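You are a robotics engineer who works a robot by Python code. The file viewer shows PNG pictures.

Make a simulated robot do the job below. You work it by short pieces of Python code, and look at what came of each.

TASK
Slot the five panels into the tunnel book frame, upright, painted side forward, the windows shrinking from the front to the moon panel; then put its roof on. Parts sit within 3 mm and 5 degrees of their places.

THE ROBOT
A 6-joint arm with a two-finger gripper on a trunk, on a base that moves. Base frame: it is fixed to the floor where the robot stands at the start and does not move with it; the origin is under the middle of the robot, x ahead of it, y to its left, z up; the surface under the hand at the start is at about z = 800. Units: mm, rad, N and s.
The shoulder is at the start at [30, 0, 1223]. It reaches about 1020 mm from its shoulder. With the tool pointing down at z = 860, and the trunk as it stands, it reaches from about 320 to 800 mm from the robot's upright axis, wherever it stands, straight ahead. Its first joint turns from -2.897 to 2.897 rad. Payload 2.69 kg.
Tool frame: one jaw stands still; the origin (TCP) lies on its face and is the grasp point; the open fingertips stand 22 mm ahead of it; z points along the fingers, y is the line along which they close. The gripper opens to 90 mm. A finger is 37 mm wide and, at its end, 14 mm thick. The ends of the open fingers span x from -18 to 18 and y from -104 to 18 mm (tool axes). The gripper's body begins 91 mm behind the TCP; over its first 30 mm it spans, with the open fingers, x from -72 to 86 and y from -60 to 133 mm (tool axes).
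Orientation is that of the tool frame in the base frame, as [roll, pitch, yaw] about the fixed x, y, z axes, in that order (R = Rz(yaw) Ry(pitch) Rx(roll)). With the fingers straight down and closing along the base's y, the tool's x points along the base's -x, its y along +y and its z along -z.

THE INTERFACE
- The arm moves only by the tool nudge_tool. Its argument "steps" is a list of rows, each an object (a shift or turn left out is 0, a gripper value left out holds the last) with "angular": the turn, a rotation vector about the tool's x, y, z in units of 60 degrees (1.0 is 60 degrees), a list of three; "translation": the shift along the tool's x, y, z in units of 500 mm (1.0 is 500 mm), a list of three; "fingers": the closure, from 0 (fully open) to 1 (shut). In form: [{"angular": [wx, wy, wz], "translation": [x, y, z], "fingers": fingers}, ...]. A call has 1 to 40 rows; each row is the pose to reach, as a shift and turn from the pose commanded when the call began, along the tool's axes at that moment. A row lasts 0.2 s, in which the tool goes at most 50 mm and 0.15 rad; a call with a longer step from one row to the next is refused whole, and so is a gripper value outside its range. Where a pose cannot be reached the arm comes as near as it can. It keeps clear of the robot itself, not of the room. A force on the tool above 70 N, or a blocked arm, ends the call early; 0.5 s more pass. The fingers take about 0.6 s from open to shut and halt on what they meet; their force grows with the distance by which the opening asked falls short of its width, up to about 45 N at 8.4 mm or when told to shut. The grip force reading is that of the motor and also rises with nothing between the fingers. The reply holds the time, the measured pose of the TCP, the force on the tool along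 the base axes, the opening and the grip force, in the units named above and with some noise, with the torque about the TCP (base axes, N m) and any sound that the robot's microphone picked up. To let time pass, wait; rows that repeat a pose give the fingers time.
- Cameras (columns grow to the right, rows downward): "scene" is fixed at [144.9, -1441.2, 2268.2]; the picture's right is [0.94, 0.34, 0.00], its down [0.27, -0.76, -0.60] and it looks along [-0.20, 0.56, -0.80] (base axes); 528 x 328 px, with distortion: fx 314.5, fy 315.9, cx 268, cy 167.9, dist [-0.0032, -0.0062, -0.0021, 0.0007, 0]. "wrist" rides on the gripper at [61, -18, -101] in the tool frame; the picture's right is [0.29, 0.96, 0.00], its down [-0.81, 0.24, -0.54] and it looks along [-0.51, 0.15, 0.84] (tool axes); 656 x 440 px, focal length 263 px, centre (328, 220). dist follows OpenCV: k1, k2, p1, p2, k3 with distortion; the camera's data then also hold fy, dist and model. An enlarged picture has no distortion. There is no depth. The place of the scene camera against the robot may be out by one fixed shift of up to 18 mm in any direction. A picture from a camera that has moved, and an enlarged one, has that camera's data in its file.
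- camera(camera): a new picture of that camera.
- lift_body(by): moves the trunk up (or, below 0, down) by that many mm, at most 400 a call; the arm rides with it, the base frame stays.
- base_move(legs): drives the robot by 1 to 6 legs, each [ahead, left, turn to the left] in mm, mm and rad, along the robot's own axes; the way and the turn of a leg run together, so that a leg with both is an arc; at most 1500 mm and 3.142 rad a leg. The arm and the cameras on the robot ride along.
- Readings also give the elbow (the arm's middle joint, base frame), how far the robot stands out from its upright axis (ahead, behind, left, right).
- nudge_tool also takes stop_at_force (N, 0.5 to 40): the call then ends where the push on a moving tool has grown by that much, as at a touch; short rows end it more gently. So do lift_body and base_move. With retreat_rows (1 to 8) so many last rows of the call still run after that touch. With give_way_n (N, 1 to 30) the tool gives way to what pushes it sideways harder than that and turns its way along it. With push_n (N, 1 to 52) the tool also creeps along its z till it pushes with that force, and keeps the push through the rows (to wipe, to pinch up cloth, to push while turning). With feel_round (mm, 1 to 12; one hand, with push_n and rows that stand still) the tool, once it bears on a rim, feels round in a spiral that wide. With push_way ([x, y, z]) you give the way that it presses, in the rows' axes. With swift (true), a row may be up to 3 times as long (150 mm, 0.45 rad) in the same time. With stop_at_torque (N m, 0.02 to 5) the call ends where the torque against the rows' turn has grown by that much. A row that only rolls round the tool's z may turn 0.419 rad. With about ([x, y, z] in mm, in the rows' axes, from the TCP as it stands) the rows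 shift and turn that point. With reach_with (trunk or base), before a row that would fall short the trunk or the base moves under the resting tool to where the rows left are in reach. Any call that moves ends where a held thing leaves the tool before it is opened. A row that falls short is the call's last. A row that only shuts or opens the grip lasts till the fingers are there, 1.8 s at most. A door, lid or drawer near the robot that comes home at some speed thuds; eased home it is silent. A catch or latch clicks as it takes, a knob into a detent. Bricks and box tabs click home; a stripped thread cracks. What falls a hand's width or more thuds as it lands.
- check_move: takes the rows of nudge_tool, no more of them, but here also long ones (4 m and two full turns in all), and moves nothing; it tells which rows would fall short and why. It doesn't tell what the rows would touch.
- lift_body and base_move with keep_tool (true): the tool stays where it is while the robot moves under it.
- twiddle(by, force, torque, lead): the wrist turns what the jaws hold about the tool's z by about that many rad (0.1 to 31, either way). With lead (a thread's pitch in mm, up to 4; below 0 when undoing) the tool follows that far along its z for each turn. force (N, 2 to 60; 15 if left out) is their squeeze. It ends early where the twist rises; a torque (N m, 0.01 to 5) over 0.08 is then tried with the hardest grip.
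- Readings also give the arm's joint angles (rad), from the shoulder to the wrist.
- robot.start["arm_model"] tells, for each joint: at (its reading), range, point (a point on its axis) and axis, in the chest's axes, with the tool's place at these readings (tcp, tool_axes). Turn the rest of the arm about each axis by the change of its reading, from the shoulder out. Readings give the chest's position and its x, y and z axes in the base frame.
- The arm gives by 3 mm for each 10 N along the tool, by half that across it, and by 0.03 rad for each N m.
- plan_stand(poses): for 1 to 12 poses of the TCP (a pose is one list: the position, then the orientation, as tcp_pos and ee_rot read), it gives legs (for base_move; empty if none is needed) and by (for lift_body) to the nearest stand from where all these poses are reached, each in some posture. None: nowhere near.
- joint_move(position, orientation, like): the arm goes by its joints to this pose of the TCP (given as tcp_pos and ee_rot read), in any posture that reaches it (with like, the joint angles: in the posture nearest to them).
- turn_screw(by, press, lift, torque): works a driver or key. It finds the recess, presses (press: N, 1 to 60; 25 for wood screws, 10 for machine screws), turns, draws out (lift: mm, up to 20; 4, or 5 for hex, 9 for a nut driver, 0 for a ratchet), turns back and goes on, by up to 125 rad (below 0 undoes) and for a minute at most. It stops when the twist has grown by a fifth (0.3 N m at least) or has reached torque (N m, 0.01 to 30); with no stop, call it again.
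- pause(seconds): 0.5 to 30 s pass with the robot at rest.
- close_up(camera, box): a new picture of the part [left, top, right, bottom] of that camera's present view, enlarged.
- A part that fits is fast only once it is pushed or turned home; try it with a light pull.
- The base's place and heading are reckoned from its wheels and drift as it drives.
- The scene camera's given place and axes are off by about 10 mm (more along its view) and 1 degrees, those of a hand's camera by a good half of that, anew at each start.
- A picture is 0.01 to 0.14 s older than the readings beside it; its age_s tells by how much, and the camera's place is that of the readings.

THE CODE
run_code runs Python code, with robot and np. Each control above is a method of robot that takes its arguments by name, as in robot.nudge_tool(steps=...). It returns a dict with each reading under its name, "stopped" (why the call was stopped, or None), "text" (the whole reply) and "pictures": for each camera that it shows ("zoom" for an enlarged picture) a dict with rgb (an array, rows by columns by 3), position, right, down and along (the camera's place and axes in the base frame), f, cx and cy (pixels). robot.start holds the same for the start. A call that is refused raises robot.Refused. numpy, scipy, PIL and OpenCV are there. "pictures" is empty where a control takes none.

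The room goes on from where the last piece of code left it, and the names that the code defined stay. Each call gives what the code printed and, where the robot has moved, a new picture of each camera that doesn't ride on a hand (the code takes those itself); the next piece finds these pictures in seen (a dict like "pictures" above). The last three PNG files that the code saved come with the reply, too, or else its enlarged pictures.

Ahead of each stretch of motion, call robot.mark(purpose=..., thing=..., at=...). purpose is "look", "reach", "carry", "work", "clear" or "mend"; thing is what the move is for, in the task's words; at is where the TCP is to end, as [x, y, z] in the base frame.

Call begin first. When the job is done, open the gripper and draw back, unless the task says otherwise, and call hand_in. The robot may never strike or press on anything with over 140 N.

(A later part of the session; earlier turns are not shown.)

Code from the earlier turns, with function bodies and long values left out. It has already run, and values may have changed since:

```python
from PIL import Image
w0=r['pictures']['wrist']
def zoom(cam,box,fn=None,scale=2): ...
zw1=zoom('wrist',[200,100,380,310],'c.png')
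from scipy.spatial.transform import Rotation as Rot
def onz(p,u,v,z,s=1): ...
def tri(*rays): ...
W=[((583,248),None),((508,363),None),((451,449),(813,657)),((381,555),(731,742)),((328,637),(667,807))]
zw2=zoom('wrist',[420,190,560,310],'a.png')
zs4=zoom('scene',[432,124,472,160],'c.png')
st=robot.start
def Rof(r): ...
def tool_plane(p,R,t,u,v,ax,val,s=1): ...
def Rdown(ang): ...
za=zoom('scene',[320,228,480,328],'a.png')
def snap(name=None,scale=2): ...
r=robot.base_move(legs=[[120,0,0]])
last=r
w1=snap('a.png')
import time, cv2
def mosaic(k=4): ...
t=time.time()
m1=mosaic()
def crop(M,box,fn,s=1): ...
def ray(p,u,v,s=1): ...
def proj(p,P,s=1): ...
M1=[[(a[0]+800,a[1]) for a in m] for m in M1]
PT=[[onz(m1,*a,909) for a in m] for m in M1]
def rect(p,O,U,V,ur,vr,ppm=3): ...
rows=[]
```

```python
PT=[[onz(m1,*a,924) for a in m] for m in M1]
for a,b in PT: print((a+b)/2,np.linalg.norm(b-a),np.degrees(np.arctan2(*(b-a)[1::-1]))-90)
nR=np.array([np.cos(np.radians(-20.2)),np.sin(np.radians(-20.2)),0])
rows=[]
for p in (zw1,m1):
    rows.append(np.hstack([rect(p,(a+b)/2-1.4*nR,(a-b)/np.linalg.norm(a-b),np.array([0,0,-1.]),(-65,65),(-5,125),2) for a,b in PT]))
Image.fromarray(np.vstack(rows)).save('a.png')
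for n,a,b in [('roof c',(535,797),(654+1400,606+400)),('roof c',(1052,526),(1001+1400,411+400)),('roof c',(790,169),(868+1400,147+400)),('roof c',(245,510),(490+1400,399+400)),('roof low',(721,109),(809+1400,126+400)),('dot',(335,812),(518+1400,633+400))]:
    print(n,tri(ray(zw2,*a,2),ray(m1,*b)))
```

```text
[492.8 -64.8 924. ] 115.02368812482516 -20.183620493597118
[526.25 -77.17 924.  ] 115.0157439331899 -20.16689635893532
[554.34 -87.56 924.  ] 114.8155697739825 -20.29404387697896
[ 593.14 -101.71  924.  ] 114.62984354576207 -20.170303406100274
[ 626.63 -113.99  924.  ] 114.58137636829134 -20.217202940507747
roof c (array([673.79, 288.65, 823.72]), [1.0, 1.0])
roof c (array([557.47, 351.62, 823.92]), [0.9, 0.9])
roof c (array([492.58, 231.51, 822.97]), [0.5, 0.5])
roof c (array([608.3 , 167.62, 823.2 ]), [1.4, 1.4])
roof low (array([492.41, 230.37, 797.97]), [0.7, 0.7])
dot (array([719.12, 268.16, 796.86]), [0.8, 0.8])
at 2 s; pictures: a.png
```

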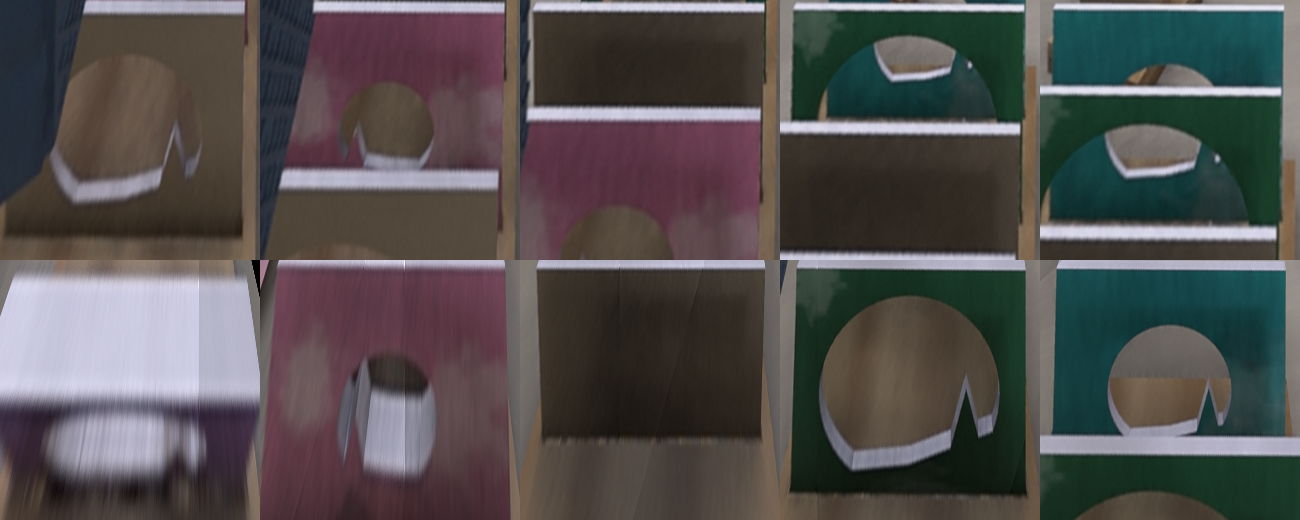

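```python
CMD={'R':Rdown(90),'p':np.array([556.,-73,1067]),'g':0.0}
LOG=[]
def fing(w): return float(np.clip(1-w/90,0,1))
def plan(wps,v=200.,w=0.62,acc=0.5,blend=25):
    # wps: list of (p,R,g); returns list of (p,R,g) at 0.2 s, corners rounded, eased
    P=[CMD['p']]+[np.array(x[0],float) for x in wps];Rs=[CMD['R']]+[x[1] for x in wps];G=[CMD['g']]+[x[2] for x in wps]
    rv=[np.zeros(3)]
    for i in range(1,len(P)): rv.append(rv[-1]+Rot.from_matrix(Rs[i]@Rs[i-1].T).as_rotvec())
    T=[0]
    for i in range(1,len(P)):
        vi=wps[i-1][3] if len(wps[i-1])>3 else v
        T.append(T[-1]+max(np.linalg.norm(P[i]-P[i-1])/vi,np.linalg.norm(rv[i]-rv[i-1])/w,0.05))
    dt=0.01;tt=np.arange(-acc,T[-1]+acc+0.4,dt)
    X=np.hstack([np.array(P),np.arange(len(P))[:,None],np.array(G)[:,None]])
    Y=np.stack([np.interp(tt,T,X[:,k]) for k in range(5)],1)
    from scipy.ndimage import uniform_filter1d
    Y=uniform_filter1d(Y,max(1,int(acc/dt)),axis=0,mode='nearest')
    n=int(np.ceil((T[-1]+acc)/0.2));ts=-acc/2+(T[-1]+acc)*np.arange(1,n+1)/n
    out=[]
    for t_ in ts:
        y=np.array([np.interp(t_,tt,Y[:,k]) for k in range(5)]);i=min(int(y[3]),len(P)-2);a=y[3]-i
        out.append((y[:3],Rot.from_rotvec(a*(rv[i+1]-rv[i])).as_matrix()@Rs[i],float(np.clip(y[4],0,1))))
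    out[-1]=(P[-1],Rs[-1],G[-1])
    return out
def torows(path):
    return [{'translation':list(map(float,CMD['R'].T@(p-CMD['p'])/500)),'angular':list(map(float,Rot.from_matrix(CMD['R'].T@R).as_rotvec()/(np.pi/3))),'fingers':g} for p,R,g in path]
def run(path,**kw):
    global last
    r=robot.nudge_tool(steps=torows(path),**kw);last=r
    CMD['p'],CMD['R'],CMD['g']=np.array(path[-1][0]),path[-1][1],path[-1][2]
    if r['stopped']:
        print('STOPPED',r['stopped']);CMD['p']=np.array(r['tcp_pos'],float)
    LOG.append((CMD['p'].copy(),CMD['R'].copy(),r))
    print('t',r['time'],'cmd',CMD['p'],'tcp',r['tcp_pos'],r['ee_rot'],'F',r['wrist_force'],'T',r['ft_torque'],'w',r['width'],r['grip_force'],'out',r['stands out'][0],'q',r['joint angles'])
    return r
VIEWS={'w0':dict(zw1,r=st),'m1':dict(m1,r=last)}
def mosaic(k=4):
    base=snap();f=None
    img=np.zeros((440*k,656*k,3),np.uint8)
    for i in range(k):
        for j in range(k):
            z=zoom('wrist',[656*j/k,440*i/k,656*(j+1)/k,440*(i+1)/k])
            img[440*i:440*(i+1),656*j:656*(j+1)]=z['rgb']
    M=dict(base);M.update(f=z['f'],cx=328.*k,cy=220.*k,rgb=img,r=last,cmd=(CMD['p'].copy(),CMD['R'].copy()))
    print('cam in cmd tool',CMD['R'].T@(M['position']-CMD['p']),'in read tool',Rof(last).T@(M['position']-last['tcp_pos']))
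    return M
def show(M,fn): Image.fromarray(M['rgb']).resize((1312,880),Image.LANCZOS).save(fn)
RP=Rdown(159.8)
c4=(PT[3][0]+PT[3][1])/2
h=c4-7*nR;h[2]=1000
path=plan([(h,RP,fing(18))]);print(len(path),robot.check_move(steps=torows(path))['text'])
robot.mark(purpose='reach',thing='green panel (largest window)',at=list(map(float,h)))
run(path)
m2=mosaic();VIEWS['m2']=m2;show(m2,'a.png')
```

```text
13 every row is in reach
t 5.2 cmd [ 586.57  -99.29 1000.  ] tcp [584.6, -98.0, 1000.2] [3.139, -0.001, -1.923] F [0.1, 0.9, 0.3] T [-0.02, -0.02, 0.02] w 19.0 0.1 out 529.0 q [0.222, 0.52, 0.0, 2.147, 0.002, 0.476, -1.442]
cam in cmd tool [  62.15  -17.04 -101.9 ] in read tool [  62.79  -19.05 -101.69]
at 5 s; pictures: scene, a.png
```

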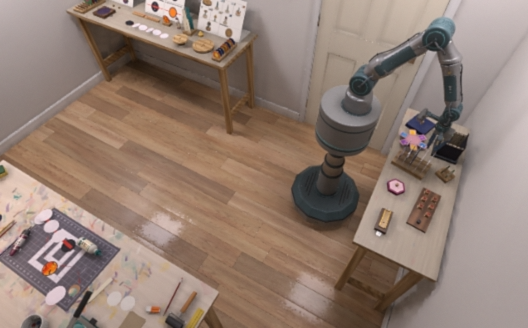

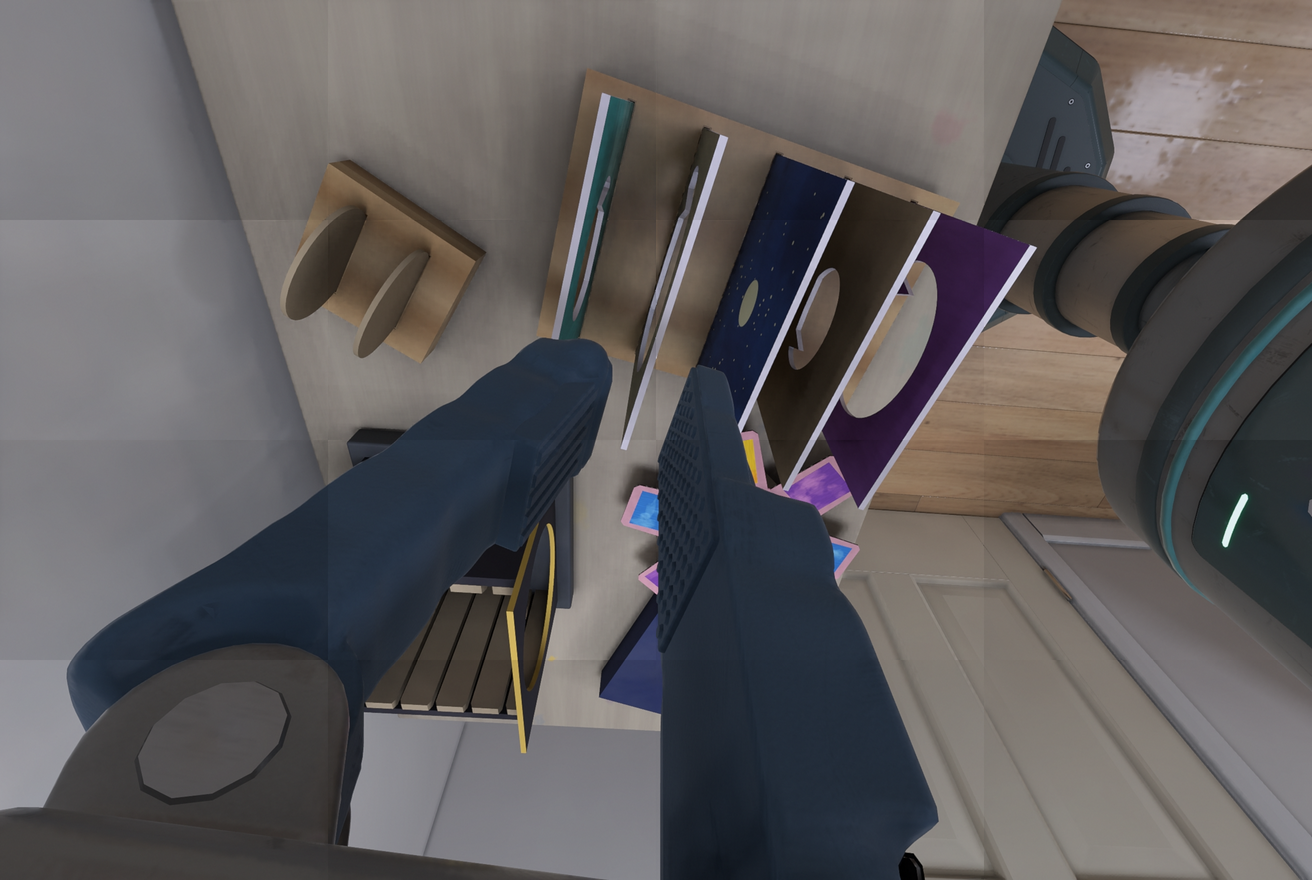

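```python
crop(m2,(1000,100,2200,1100),'a.png')
crop(m2,(700,1000,1350,1550),'b.png',2)
crop(m2,(550,280,1150,980),'c.png',1.5)
```

```text
at 5 s; pictures: a.png, b.png, c.png
```

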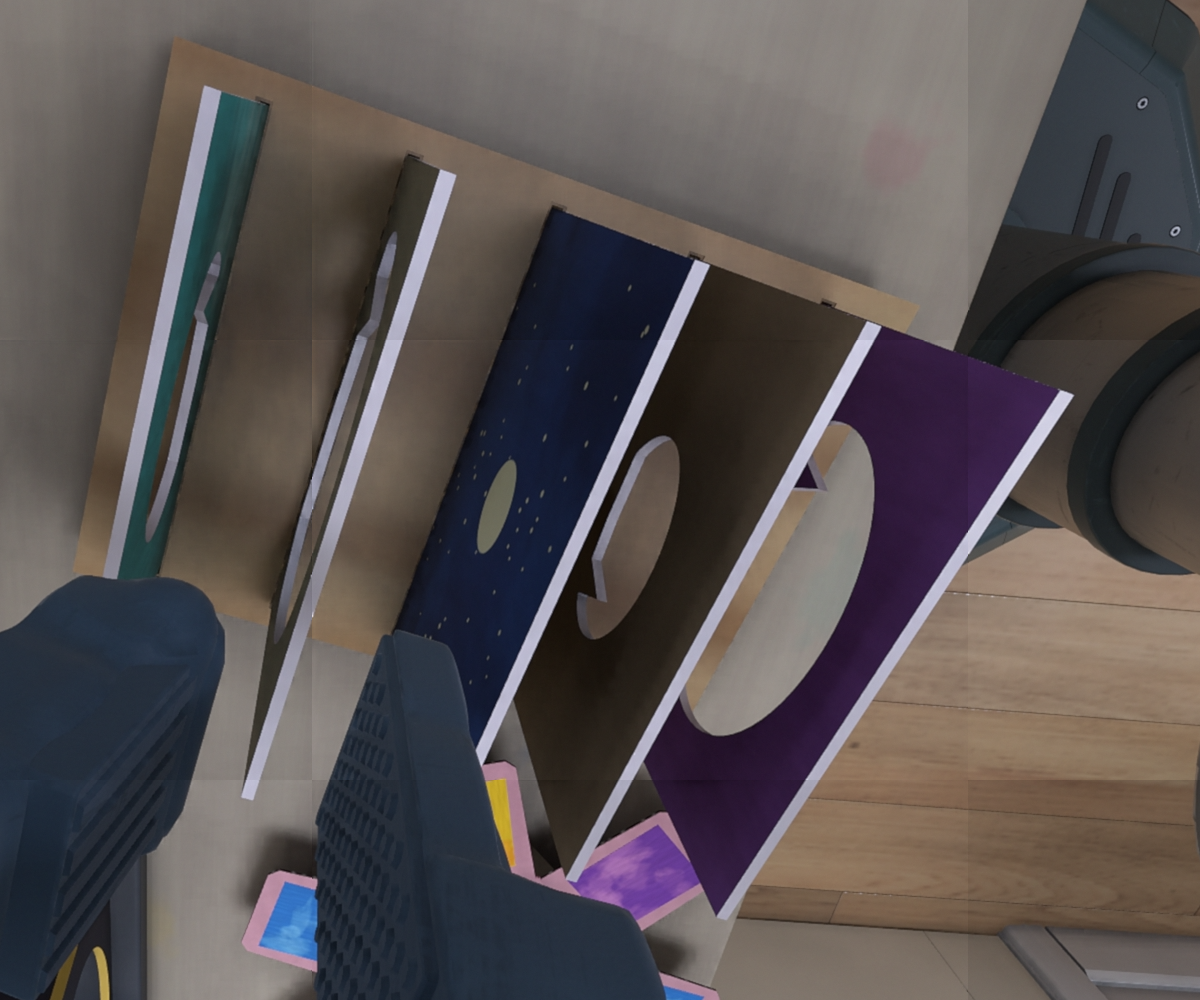

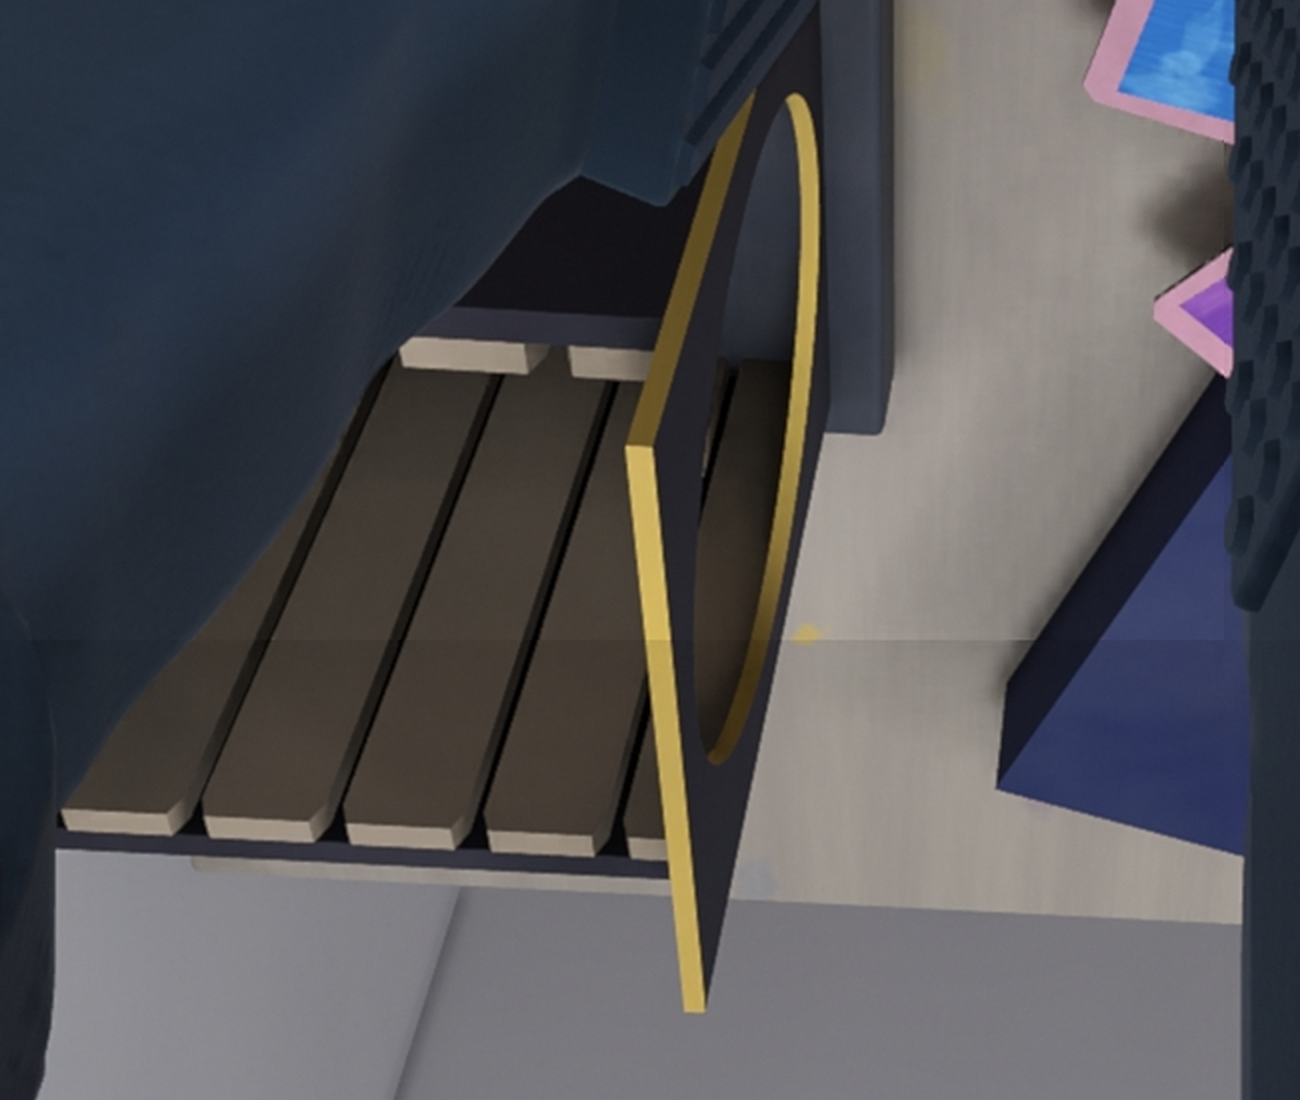

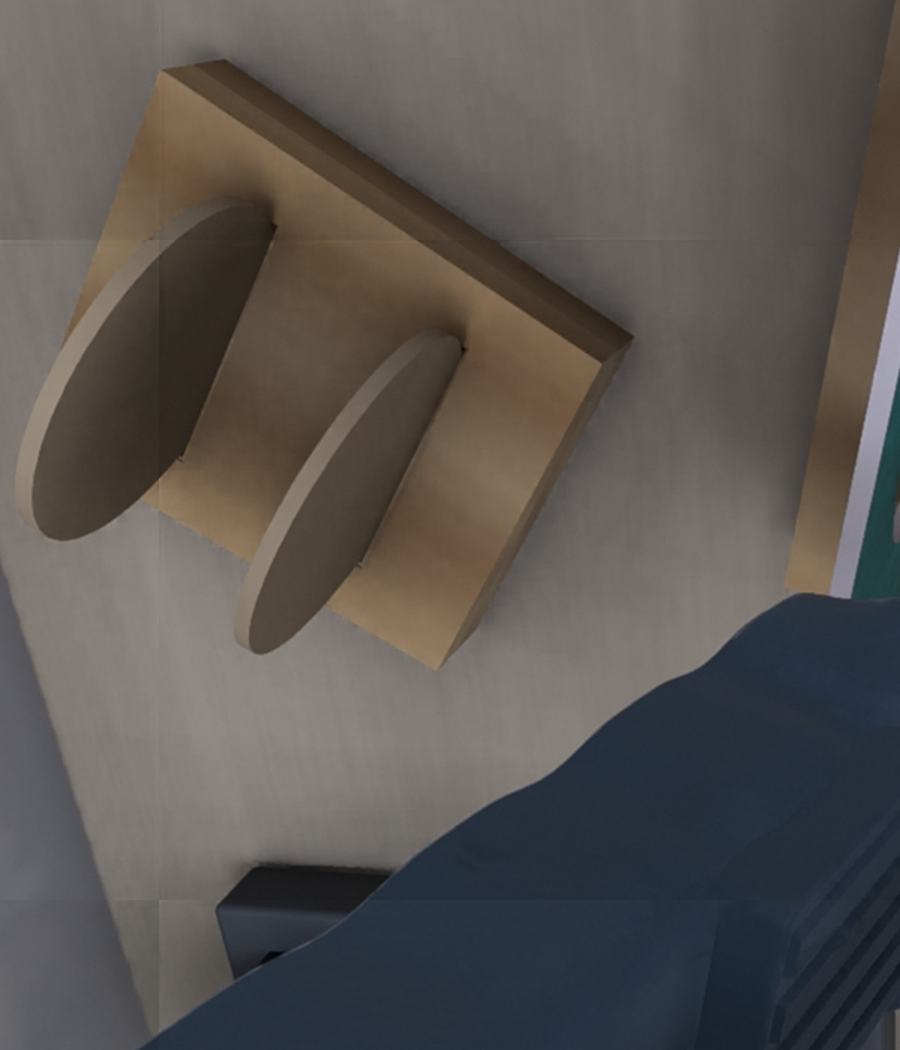

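```python
from scipy.optimize import least_squares
OBS=[]
def add(view,name,u,v,off=(0,0),s=1,pic=None,sig=1.0):
    p=pic or VIEWS[view]
    x=((u+0.5)/s+off[0]-p['cx'])/p['f'];y=((v+0.5)/s+off[1]-p['cy'])/p['f']
    OBS.append((view,name,x,y,sig/1051))
for i in range(5):
    for j,e in enumerate('ab'):
        add('m1',f'P{i+1}{e}',*M1[i][j])
        if W[i][j]: add('w0',f'P{i+1}{e}',*W[i][j],s=2,sig=1.5)
for n,uv in dict(P5a=(212,89),P4a=(448,172),P4b=(247,798),P3a=(702,263),P2a=(874,324),P2b=(571,880),P1a=(1066,393),P1b=(723,918),rk5a=(175,37),rk1a=(920,306)).items(): add('m2',n,*uv,off=(1000,100))
add('w0','rk1a',674,56,s=2,sig=2);add('w0','rk5a',396,487,s=2,sig=2)
for n,a,b in [('rfA',(535,797),(654,606)),('rfB',(1052,526),(1001,411)),('rfC',(790,169),(868,147)),('rfD',(245,510),(490,399)),('rfClow',(721,109),(809,126)),('dot',(335,812),(518,633))]:
    add('w0',n,*a,s=2,pic=zw2);add('m1',n,*b,off=(1400,400))
add('m2','rfA',997,789,(700,1000),2);add('m2','dot',807,634,(700,1000),2)
add('m2','Ftb',695,1012,(700,1000),2);add('m1','Ftb',492,785,(1400,400))
add('m2','blue1',1119,92,(700,1000),2);add('m1','blue1',256,384,(1400,400))
add('m2','sr1',161,70,(550,280),1.5);add('m1','sr1',185,895,(800,0))
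add('m2','sr3',438,670,(550,280),1.5);add('m1','sr3',448,932,(800,0))
SAMEZ=[[f'P{i+1}{e}' for i in range(5) for e in 'ab'],['rfA','rfB','rfC','rfD'],['sr1','sr3'],['rk1a','rk5a'],['dot','rfClow']]
VERT=[('rfC','rfClow')]
CAL={'r':np.zeros(3),'t':np.zeros(3),'k':1.0};DV={};PTS={}
def camR(p):
    A=np.stack([p['right'],p['down'],p['along']],1);U,_,Vt=np.linalg.svd(A);return U@Vt
def campose(p,r,t,dv=None):
    R=camR(p);o=p['position']+R@t;R=R@Rot.from_rotvec(r).as_matrix()
    if dv is not None: o=o+dv[:3];R=Rot.from_rotvec(dv[3:]).as_matrix()@R
    return R,o
def BA(sp=0.4,sr=0.001,sk=0.005,verbose=True):
    names=sorted({o[1] for o in OBS if sum(q[1]==o[1] for q in OBS)>1});obs=[o for o in OBS if o[1] in names];vs=sorted({o[0] for o in obs})
    X0=[]
    for n in names:
        rs=[]
        for v,m,x,y,s in obs:
            if m==n: R,o=campose(VIEWS[v],CAL['r'],CAL['t']);d=R@[x,y,1];rs.append((o,d/np.linalg.norm(d)))
        X0.append(tri(*rs)[0])
    def un(z): return z[:3],z[3:6],z[6],dict(zip(vs,z[7:7+6*len(vs)].reshape(-1,6))),dict(zip(names,z[7+6*len(vs):].reshape(-1,3)))
    def res(z):
        r,t,k,dv,X=un(z);C={v:campose(VIEWS[v],r,t,dv[v]) for v in vs};e=[]
        for v,m,x,y,s in obs:
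            q=C[v][0].T@(X[m]-C[v][1]);e+=[(k*q[0]/q[2]-x)/s,(k*q[1]/q[2]-y)/s]
        e+=list(r/0.01)+list(t/5)+[(k-1)/sk]
        for v in vs:
            m=3 if v=='w0' else 1
            e+=list(dv[v][:3]/sp/m)+list(dv[v][3:]/sr/m)
        for g in SAMEZ:
            zz=np.array([X[n][2] for n in g if n in X])
            if len(zz): e+=list((zz-zz.mean())/0.15)
        for a,b in VERT:
            if a in X and b in X: e+=list((X[a]-X[b])[:2]/0.2)
        return np.array(e)
    z0=np.concatenate([CAL['r'],CAL['t'],[CAL['k']],np.zeros(6*len(vs)),np.ravel(X0)])
    s=least_squares(res,z0,x_scale='jac',loss='soft_l1',f_scale=2);r,t,k,dv,X=un(s.x)
    sd=np.sqrt(np.diag(np.linalg.inv(s.jac.T@s.jac)))
    CAL.update(r=r,t=t,k=k);DV.update(dv);PTS.update(X)
    print('rot deg',np.degrees(r),np.degrees(sd[:3]),'t',t,sd[3:6],'k',round(k,4),round(sd[6],4),'rms',np.sqrt(np.mean(s.fun[:2*len(obs)]**2)))
    for v in vs: print(v,dv[v][:3],dv[v][3:]*1000)
    for o,e in zip(obs,s.fun[:2*len(obs)].reshape(-1,2)):
        if np.abs(e).max()>2: print('big',o[:2],e)
    if verbose:
        for n in names: print(n,X[n])
def fixed(v):
    p=VIEWS[v] if isinstance(v,str) else v
    R,o=campose(p,CAL['r'],CAL['t'],DV.get(v) if isinstance(v,str) else None)
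    return dict(p,position=o,right=R[:,0],down=R[:,1],along=R[:,2],f=p['f']*CAL['k'])
BA()
f2=fixed('m2');print('cam in tool',RP.T@(f2['position']-CMD['p']))
crop(m2,(1250,700,1700,1350),'a.png',2)
```

```text
rot deg [ 0.2  -0.39  0.03] [0.1  0.24 0.37] t [-4.04 -7.65 -4.14] [1.02 3.36 5.04] k 0.9983 0.0034 rms 0.4116139128289683
m1 [-0.12  0.04  0.09] [-0.07 -0.23  0.59]
m2 [ 0.04 -0.01 -0.06] [-0.08  0.11 -0.41]
w0 [ 0.69 -0.27 -0.29] [-0.52  1.21 -1.82]
Ftb [686.03 153.65 933.44]
P1a [ 465.05 -126.66  923.32]
P1b [504.89 -18.87 923.42]
P2a [ 498.54 -139.18  923.36]
P2b [538.45 -31.3  923.36]
P3a [ 526.65 -149.61  923.36]
P3b [566.53 -41.91 923.34]
P4a [ 565.52 -164.06  923.35]
P4b [605.38 -56.32 923.33]
P5a [ 598.94 -176.38  923.36]
P5b [638.72 -68.74 923.36]
blue1 [618.82  69.86 824.22]
dot [709.18 253.37 798.23]
rfA [664.84 274.39 824.46]
rfB [550.18 337.15 824.45]
rfC [485.5  218.69 824.45]
rfClow [485.48 218.69 798.23]
rfD [599.84 155.19 824.45]
rk1a [ 439.24 -123.6   822.2 ]
rk5a [ 613.98 -188.56  822.21]
sr1 [ 743.97 -159.66  816.55]
sr3 [731.01 -54.37 816.56]
cam in tool [  69.28  -23.47 -101.2 ]
at 5 s; pictures: a.png
```

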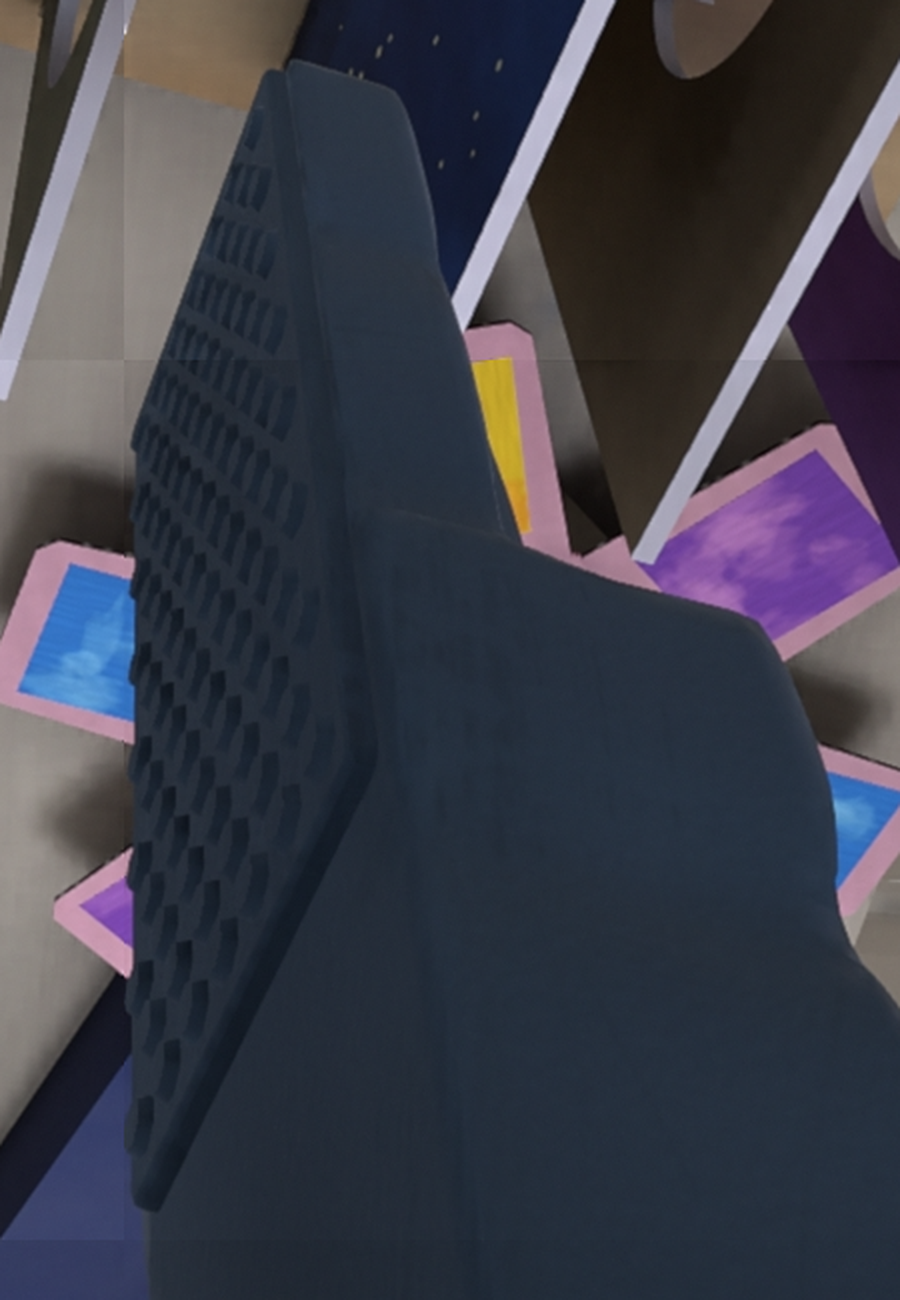

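```python
MOUNT_R=RP.T@camR(m2);print(np.array2string(MOUNT_R,precision=4));print(np.array2string(Rof(m2['r']).T@camR(m2),precision=4));print(np.array2string(Rof(st).T@camR(w0),precision=4))
MOUNT_T=np.array([61,-18,-101.])
def toolpose(p):
    R=camR(p)@MOUNT_R.T;return R,p['position']-R@MOUNT_T
Rt,pt=toolpose(m2);print(pt)
for uv in [(265,72),(131,440),(357,755),(135,1200)]:
    print(tool_plane(f2,Rt,pt,uv[0]/2+1250,uv[1]/2+700,1,0))
for uv in [(293,62),(398,95),(432,200),(440,270),(520,545)]:
    print(tool_plane(f2,Rt,pt,uv[0]/2+1250,uv[1]/2+700,0,17))
```

```text
[[ 0.2899 -0.8073 -0.5141]
 [ 0.957   0.2426  0.1587]
 [-0.0034 -0.538   0.8429]]
[[ 0.2896 -0.8068 -0.515 ]
 [ 0.9572  0.2438  0.1563]
 [-0.0006 -0.5382  0.8428]]
[[ 0.2886 -0.8075 -0.5145]
 [ 0.9574  0.2436  0.1548]
 [ 0.0003 -0.5373  0.8434]]
[ 585.27 -100.04 1000.9 ]
[16.92  0.   22.36]
[-12.73   0.    22.35]
[ 17.12   0.   -40.44]
[-12.35   0.   -39.59]
[17.    2.04 25.03]
[17.    9.23 24.42]
[17.    9.73 10.18]
[17.    9.08  1.52]
[ 17.     9.65 -23.47]
at 5 s; pictures: none, as the robot has not moved
```

```python
A_=(Rof(m2['r']).T@camR(m2)+Rof(st).T@camR(w0)+Rof(VIEWS['m1']['r']).T@camR(m1));U_,_,V_=np.linalg.svd(A_);MOUNT_R=U_@V_
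d=sum(PTS[f'P{i}b']-PTS[f'P{i}a'] for i in range(1,6));aR=np.degrees(np.arctan2(d[1],d[0]))-90;print(aR,np.linalg.norm(d)/5)
nR=np.array([np.cos(np.radians(aR)),np.sin(np.radians(aR)),0]);uR=np.array([-nR[1],nR[0],0])
for i,uv in zip((5,4,3,2,1),[(263,100),(415,155),(559,207),(697,256),(828,303)]):
    s=onz(f2,uv[0]+1000,uv[1]+100,822.2);c=(PTS[f'P{i}a']+PTS[f'P{i}b'])/2
    print(i,'slot n',s@nR,'u',s@uR,'top n',c@nR,'u',c@uR)
print('thick',np.linalg.norm(onz(f2,1440,269,923.3)-onz(f2,1457,275,923.3)))
def g2(u,v,z): return onz(f2,u/2+700-.25,v/2+1000-.25,z)
a,b=g2(640,447,933.4),g2(695,1012,933.4);print(a,b,np.linalg.norm(b-a),np.degrees(np.arctan2(*(b-a)[1::-1]))-90)
uF=(b-a)/np.linalg.norm(b-a);nF=np.array([uF[1],-uF[0],0]);OF=(a+b)/2
for z in (905,910,915):
    print(z,[((g2(*uv,z)-OF)@np.array([nF,uF]).T) for uv in [(630,857),(594,855),(489,851),(454,849),(349,843),(314,841),(207,837),(170,835),(567,346),(526,343),(398,337),(600,314),(500,871)]])
Image.fromarray(rect(f2,np.array([OF[0],OF[1],910]),nF,-uF,(-20,150),(-80,80),6)).save('a.png')
```

```text
-20.29947798497639 114.88100138486132
5 slot n 619.8853609236579 u 41.73858810479279 top n 622.9145196318198 u 99.73998142432347
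4 slot n 583.8369795153084 u 41.94108411926866 top n 587.3177617385783 u 99.76065521563434
3 slot n 548.0723247033496 u 42.12208520631008 top n 545.8661166974358 u 99.81317706337919
2 slot n 512.300052485446 u 42.142042627800045 top n 515.8685607440466 u 99.93260174834757
1 slot n 476.7816934196949 u 42.257941039660025 top n 480.091664401798 u 100.00176685244199
thick 2.6594357493056426
[667.38  26.35 933.4 ] [686.17 153.87 933.4 ] 128.90056928292793 -8.381497838833724
905 [array([17.18, 73.31]), array([23.08, 73.24]), array([40.29, 73.56]), array([45.99, 73.47]), array([63.03, 73.21]), array([68.69, 73.12]), array([86.05, 73.48]), array([92.  , 73.42]), array([ 17.42, -48.76]), array([ 22.87, -48.88]), array([ 39.88, -48.58]), array([ 12.53, -55.32]), array([39.07, 79.36])]
910 [array([15.4 , 64.48]), array([21.15, 64.41]), array([37.91, 64.73]), array([43.47, 64.64]), array([60.08, 64.38]), array([65.59, 64.3 ]), array([82.51, 64.64]), array([88.31, 64.59]), array([ 15.63, -54.48]), array([ 20.94, -54.59]), array([ 37.51, -54.3 ]), array([ 10.87, -60.88]), array([36.72, 70.38])]
915 [array([13.61, 55.65]), array([19.21, 55.58]), array([35.54, 55.89]), array([40.95, 55.81]), array([57.12, 55.56]), array([62.5 , 55.48]), array([78.97, 55.81]), array([84.62, 55.75]), array([ 13.84, -60.2 ]), array([ 19.01, -60.31]), array([ 35.15, -60.02]), array([  9.2 , -66.43]), array([34.38, 61.39])]
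at 5 s; pictures: a.png
```

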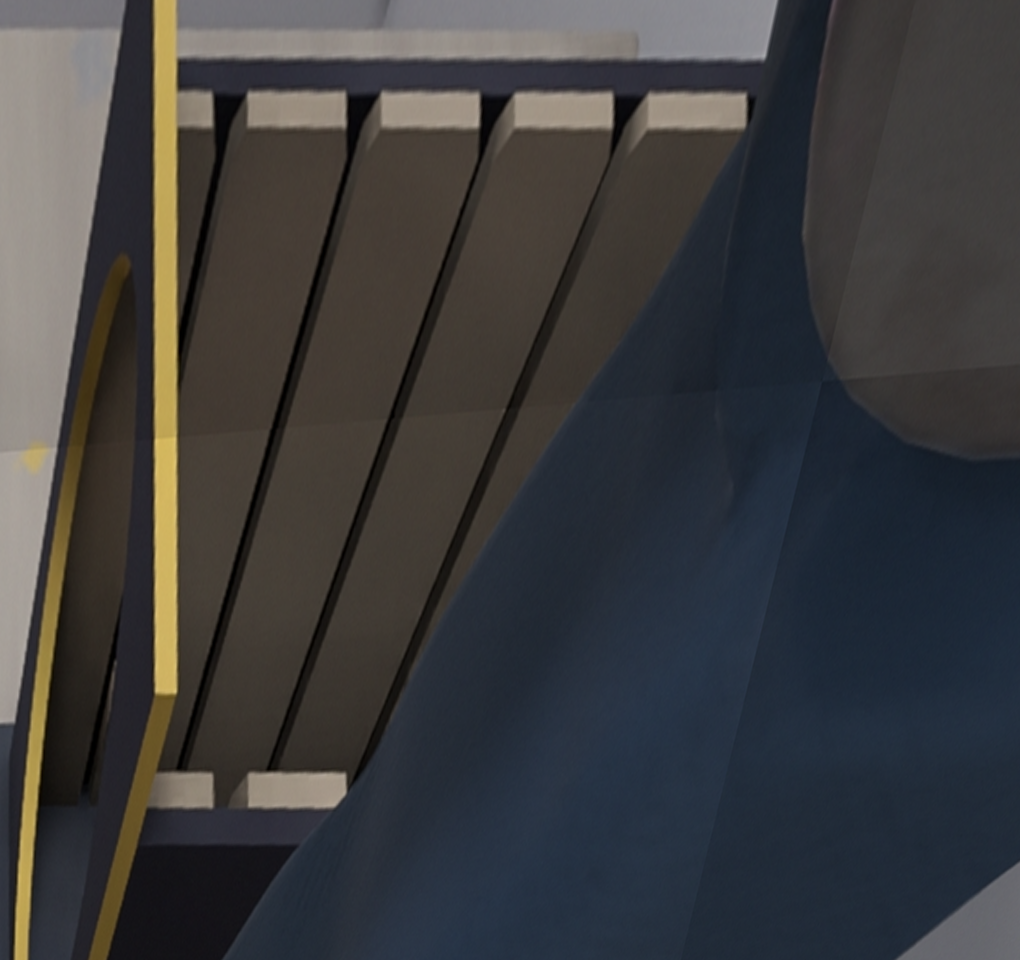

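```python
sc=seen['scene'] if 'scene' in seen else st['pictures']['scene']
c=proj(sc,[585,-110,1020]);print(c)
zf=zoom('scene',[c[0]-22,c[1]-16,c[0]+22,c[1]+12])
im=(np.clip((zf['rgb']/255.)**0.6,0,1)*255).astype(np.uint8)
Image.fromarray(im).resize((1584,984),Image.BICUBIC).save('a.png');print(zf['f'])
im=(np.clip((m2['rgb'][620:1400,700:1800]/255.*2.6),0,1)*255).astype(np.uint8);Image.fromarray(im).save('b.png')
```

```text
[432.16 140.56]
3701.2
at 5 s; pictures: a.png, b.png
```

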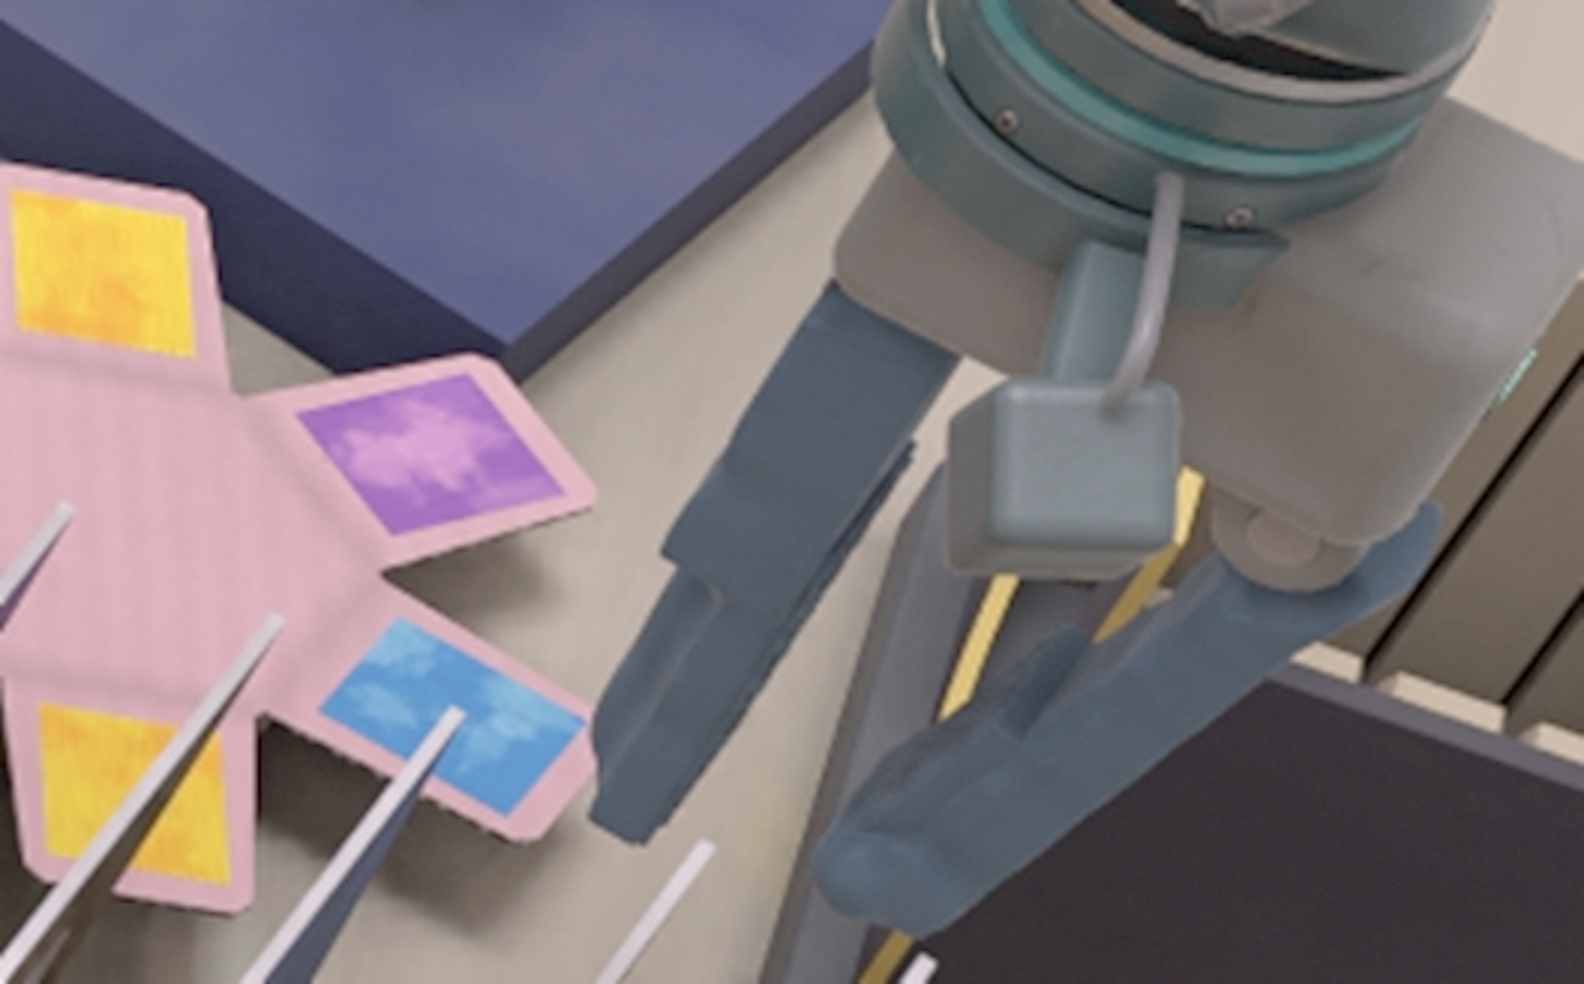

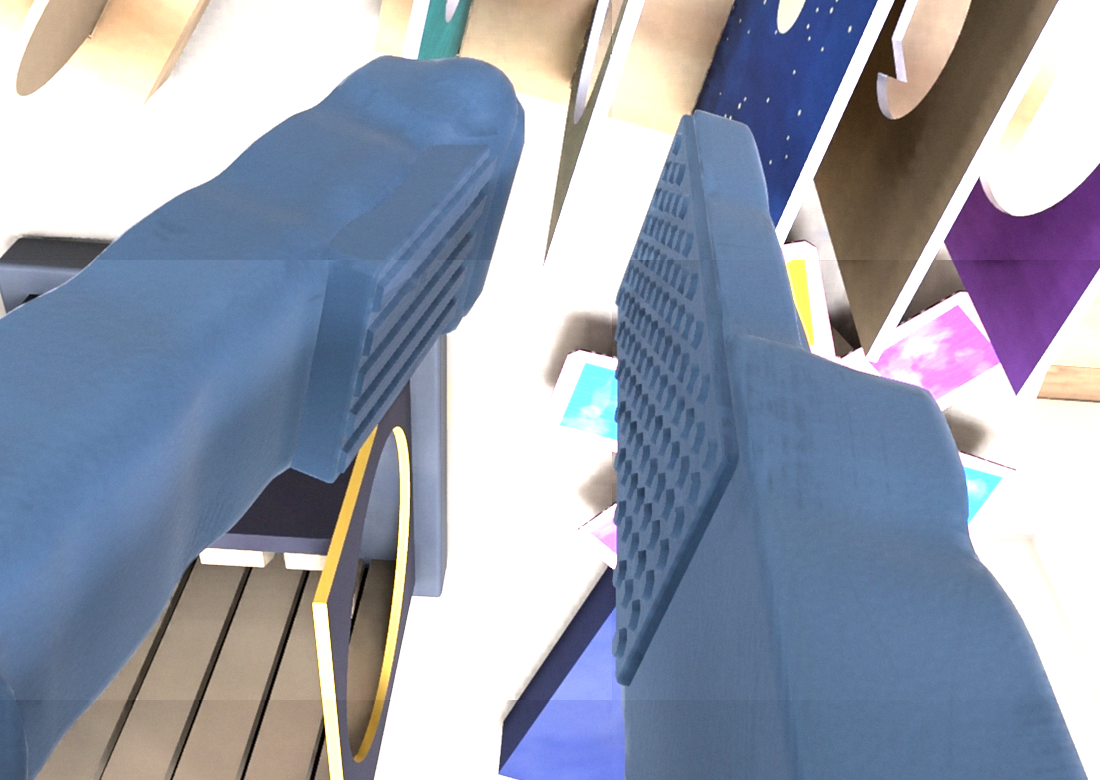

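```python
Rt,pt=toolpose(m2)
def tray(f,R,t,u,v):
    o,d=ray(f,u,v);return R.T@(o-t),R.T@d
def sym(f,R,t,a,b,xc=2):
    o,d1=tray(f,R,t,*a);o,d2=tray(f,R,t,*b)
    e1=d1/np.linalg.norm(d1[1:]);e2=d2/np.linalg.norm(d2[1:]);s=(xc-o[0])/((e1[0]+e2[0])/2)
    return o+s*e1,o+s*e2
print(sym(f2,Rt,pt,(1075,895),(1037,1100)))
for uv in [(490,147),(375,275),(428,147),(330,262),(522,105),(505,72),(460,57),(385,56),(320,105),(200,185),(0,318)]:
    print(uv,tool_plane(f2,Rt,pt,uv[0]+700,uv[1]+620,0,17))
print('pivot',[tool_plane(f2,Rt,pt,426,1484,0,x) for x in (20,24,28)])
f1=fixed('m1');R1,p1=toolpose(m1)
im=(np.clip((m1['rgb'][480:1400,0:900]/255.*2.2),0,1)*255).astype(np.uint8);Image.fromarray(im).save('b.png')
```

```text
(array([ 14.58, -30.29, -24.38]), array([-10.58, -29.8 , -24.34]))
(490, 147) [ 17.   -23.22  -0.  ]
(375, 275) [ 17.   -30.02 -27.8 ]
(428, 147) [ 17.   -29.34  -3.58]
(330, 262) [ 17.   -33.81 -27.52]
(522, 105) [ 17.   -20.72  12.47]
(505, 72) [ 17.   -23.51  20.53]
(460, 57) [ 17.   -29.23  21.28]
(385, 56) [ 17.   -37.41  15.61]
(320, 105) [ 17.   -41.08  -0.69]
(200, 185) [ 17.   -46.51 -20.95]
(0, 318) [ 17.   -52.45 -42.98]
pivot [array([ 20.  , -44.97, -79.28]), array([ 24.  , -43.26, -81.03]), array([ 28.  , -41.56, -82.78])]
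at 5 s; pictures: b.png
```

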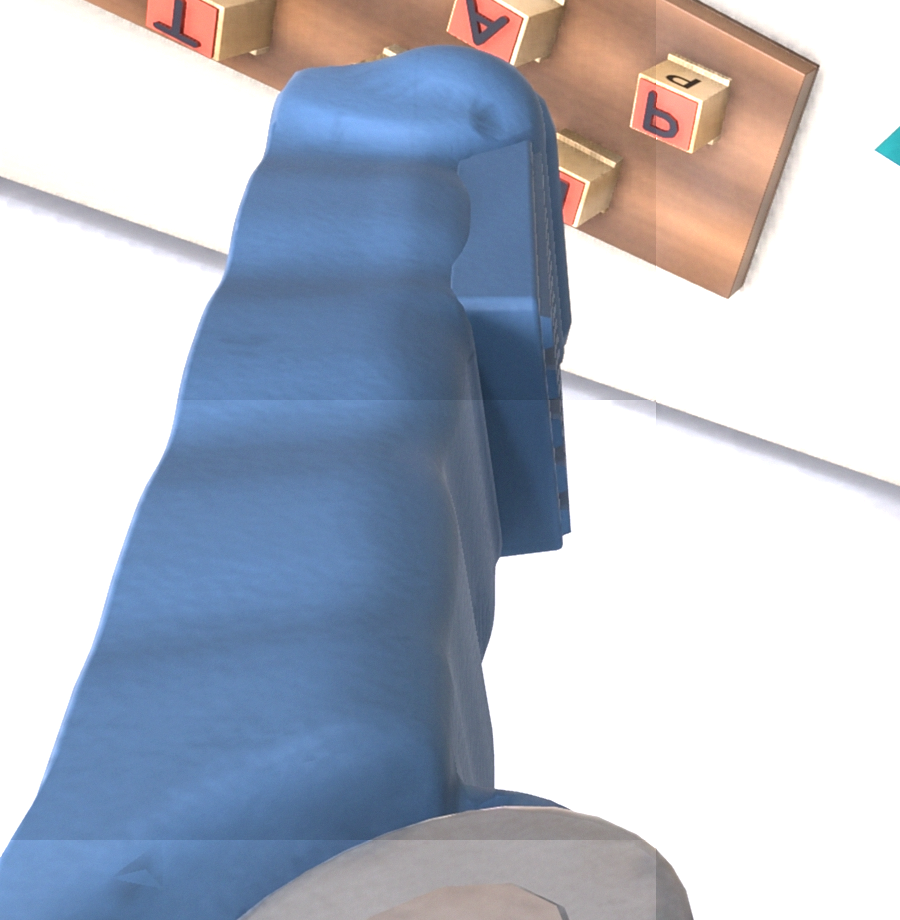

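```python
CMD['p']=toolpose(m2)[1].copy()
def rk(n,u,z): return nR*n+uR*u+np.array([0,0,z])
RP=Rdown(180+aR)
h=rk(582.8,101.5,952)
robot.mark(purpose='reach',thing='green panel (largest window)',at=list(map(float,rk(582.8,101.5,922.5))))
run(plan([(h,RP,fing(9))],v=100,acc=0.4))
m3=mosaic();VIEWS['m3']=m3;show(m3,'a.png');print(toolpose(m3)[1])
def sczoom(P,fn,hw=22):
    c=proj(sc,P);z=zoom('scene',[c[0]-hw,c[1]-hw*.62,c[0]+hw,c[1]+hw*.62])
    im=(np.clip((z['rgb']/255.)**0.6,0,1)*255).astype(np.uint8)
    Image.fromarray(im).resize((1056,656),Image.BICUBIC).save(fn);return z
zf=sczoom(h+[10,0,-10],'b.png')
```

```text
t 6.8 cmd [ 581.82 -106.99  952.  ] tcp [581.4, -104.0, 953.3] [3.138, -0.004, -1.922] F [0.4, -0.1, 0.5] T [0.01, 0.03, 0.0] w 9.3 0.0 out 526.0 q [0.234, 0.627, 0.0, 2.149, -0.012, 0.368, -1.44]
cam in cmd tool [  59.63  -18.1  -103.  ] in read tool [  62.76  -18.97 -101.52]
[ 581.91 -106.22  953.68]
at 7 s; pictures: scene, a.png, b.png
```

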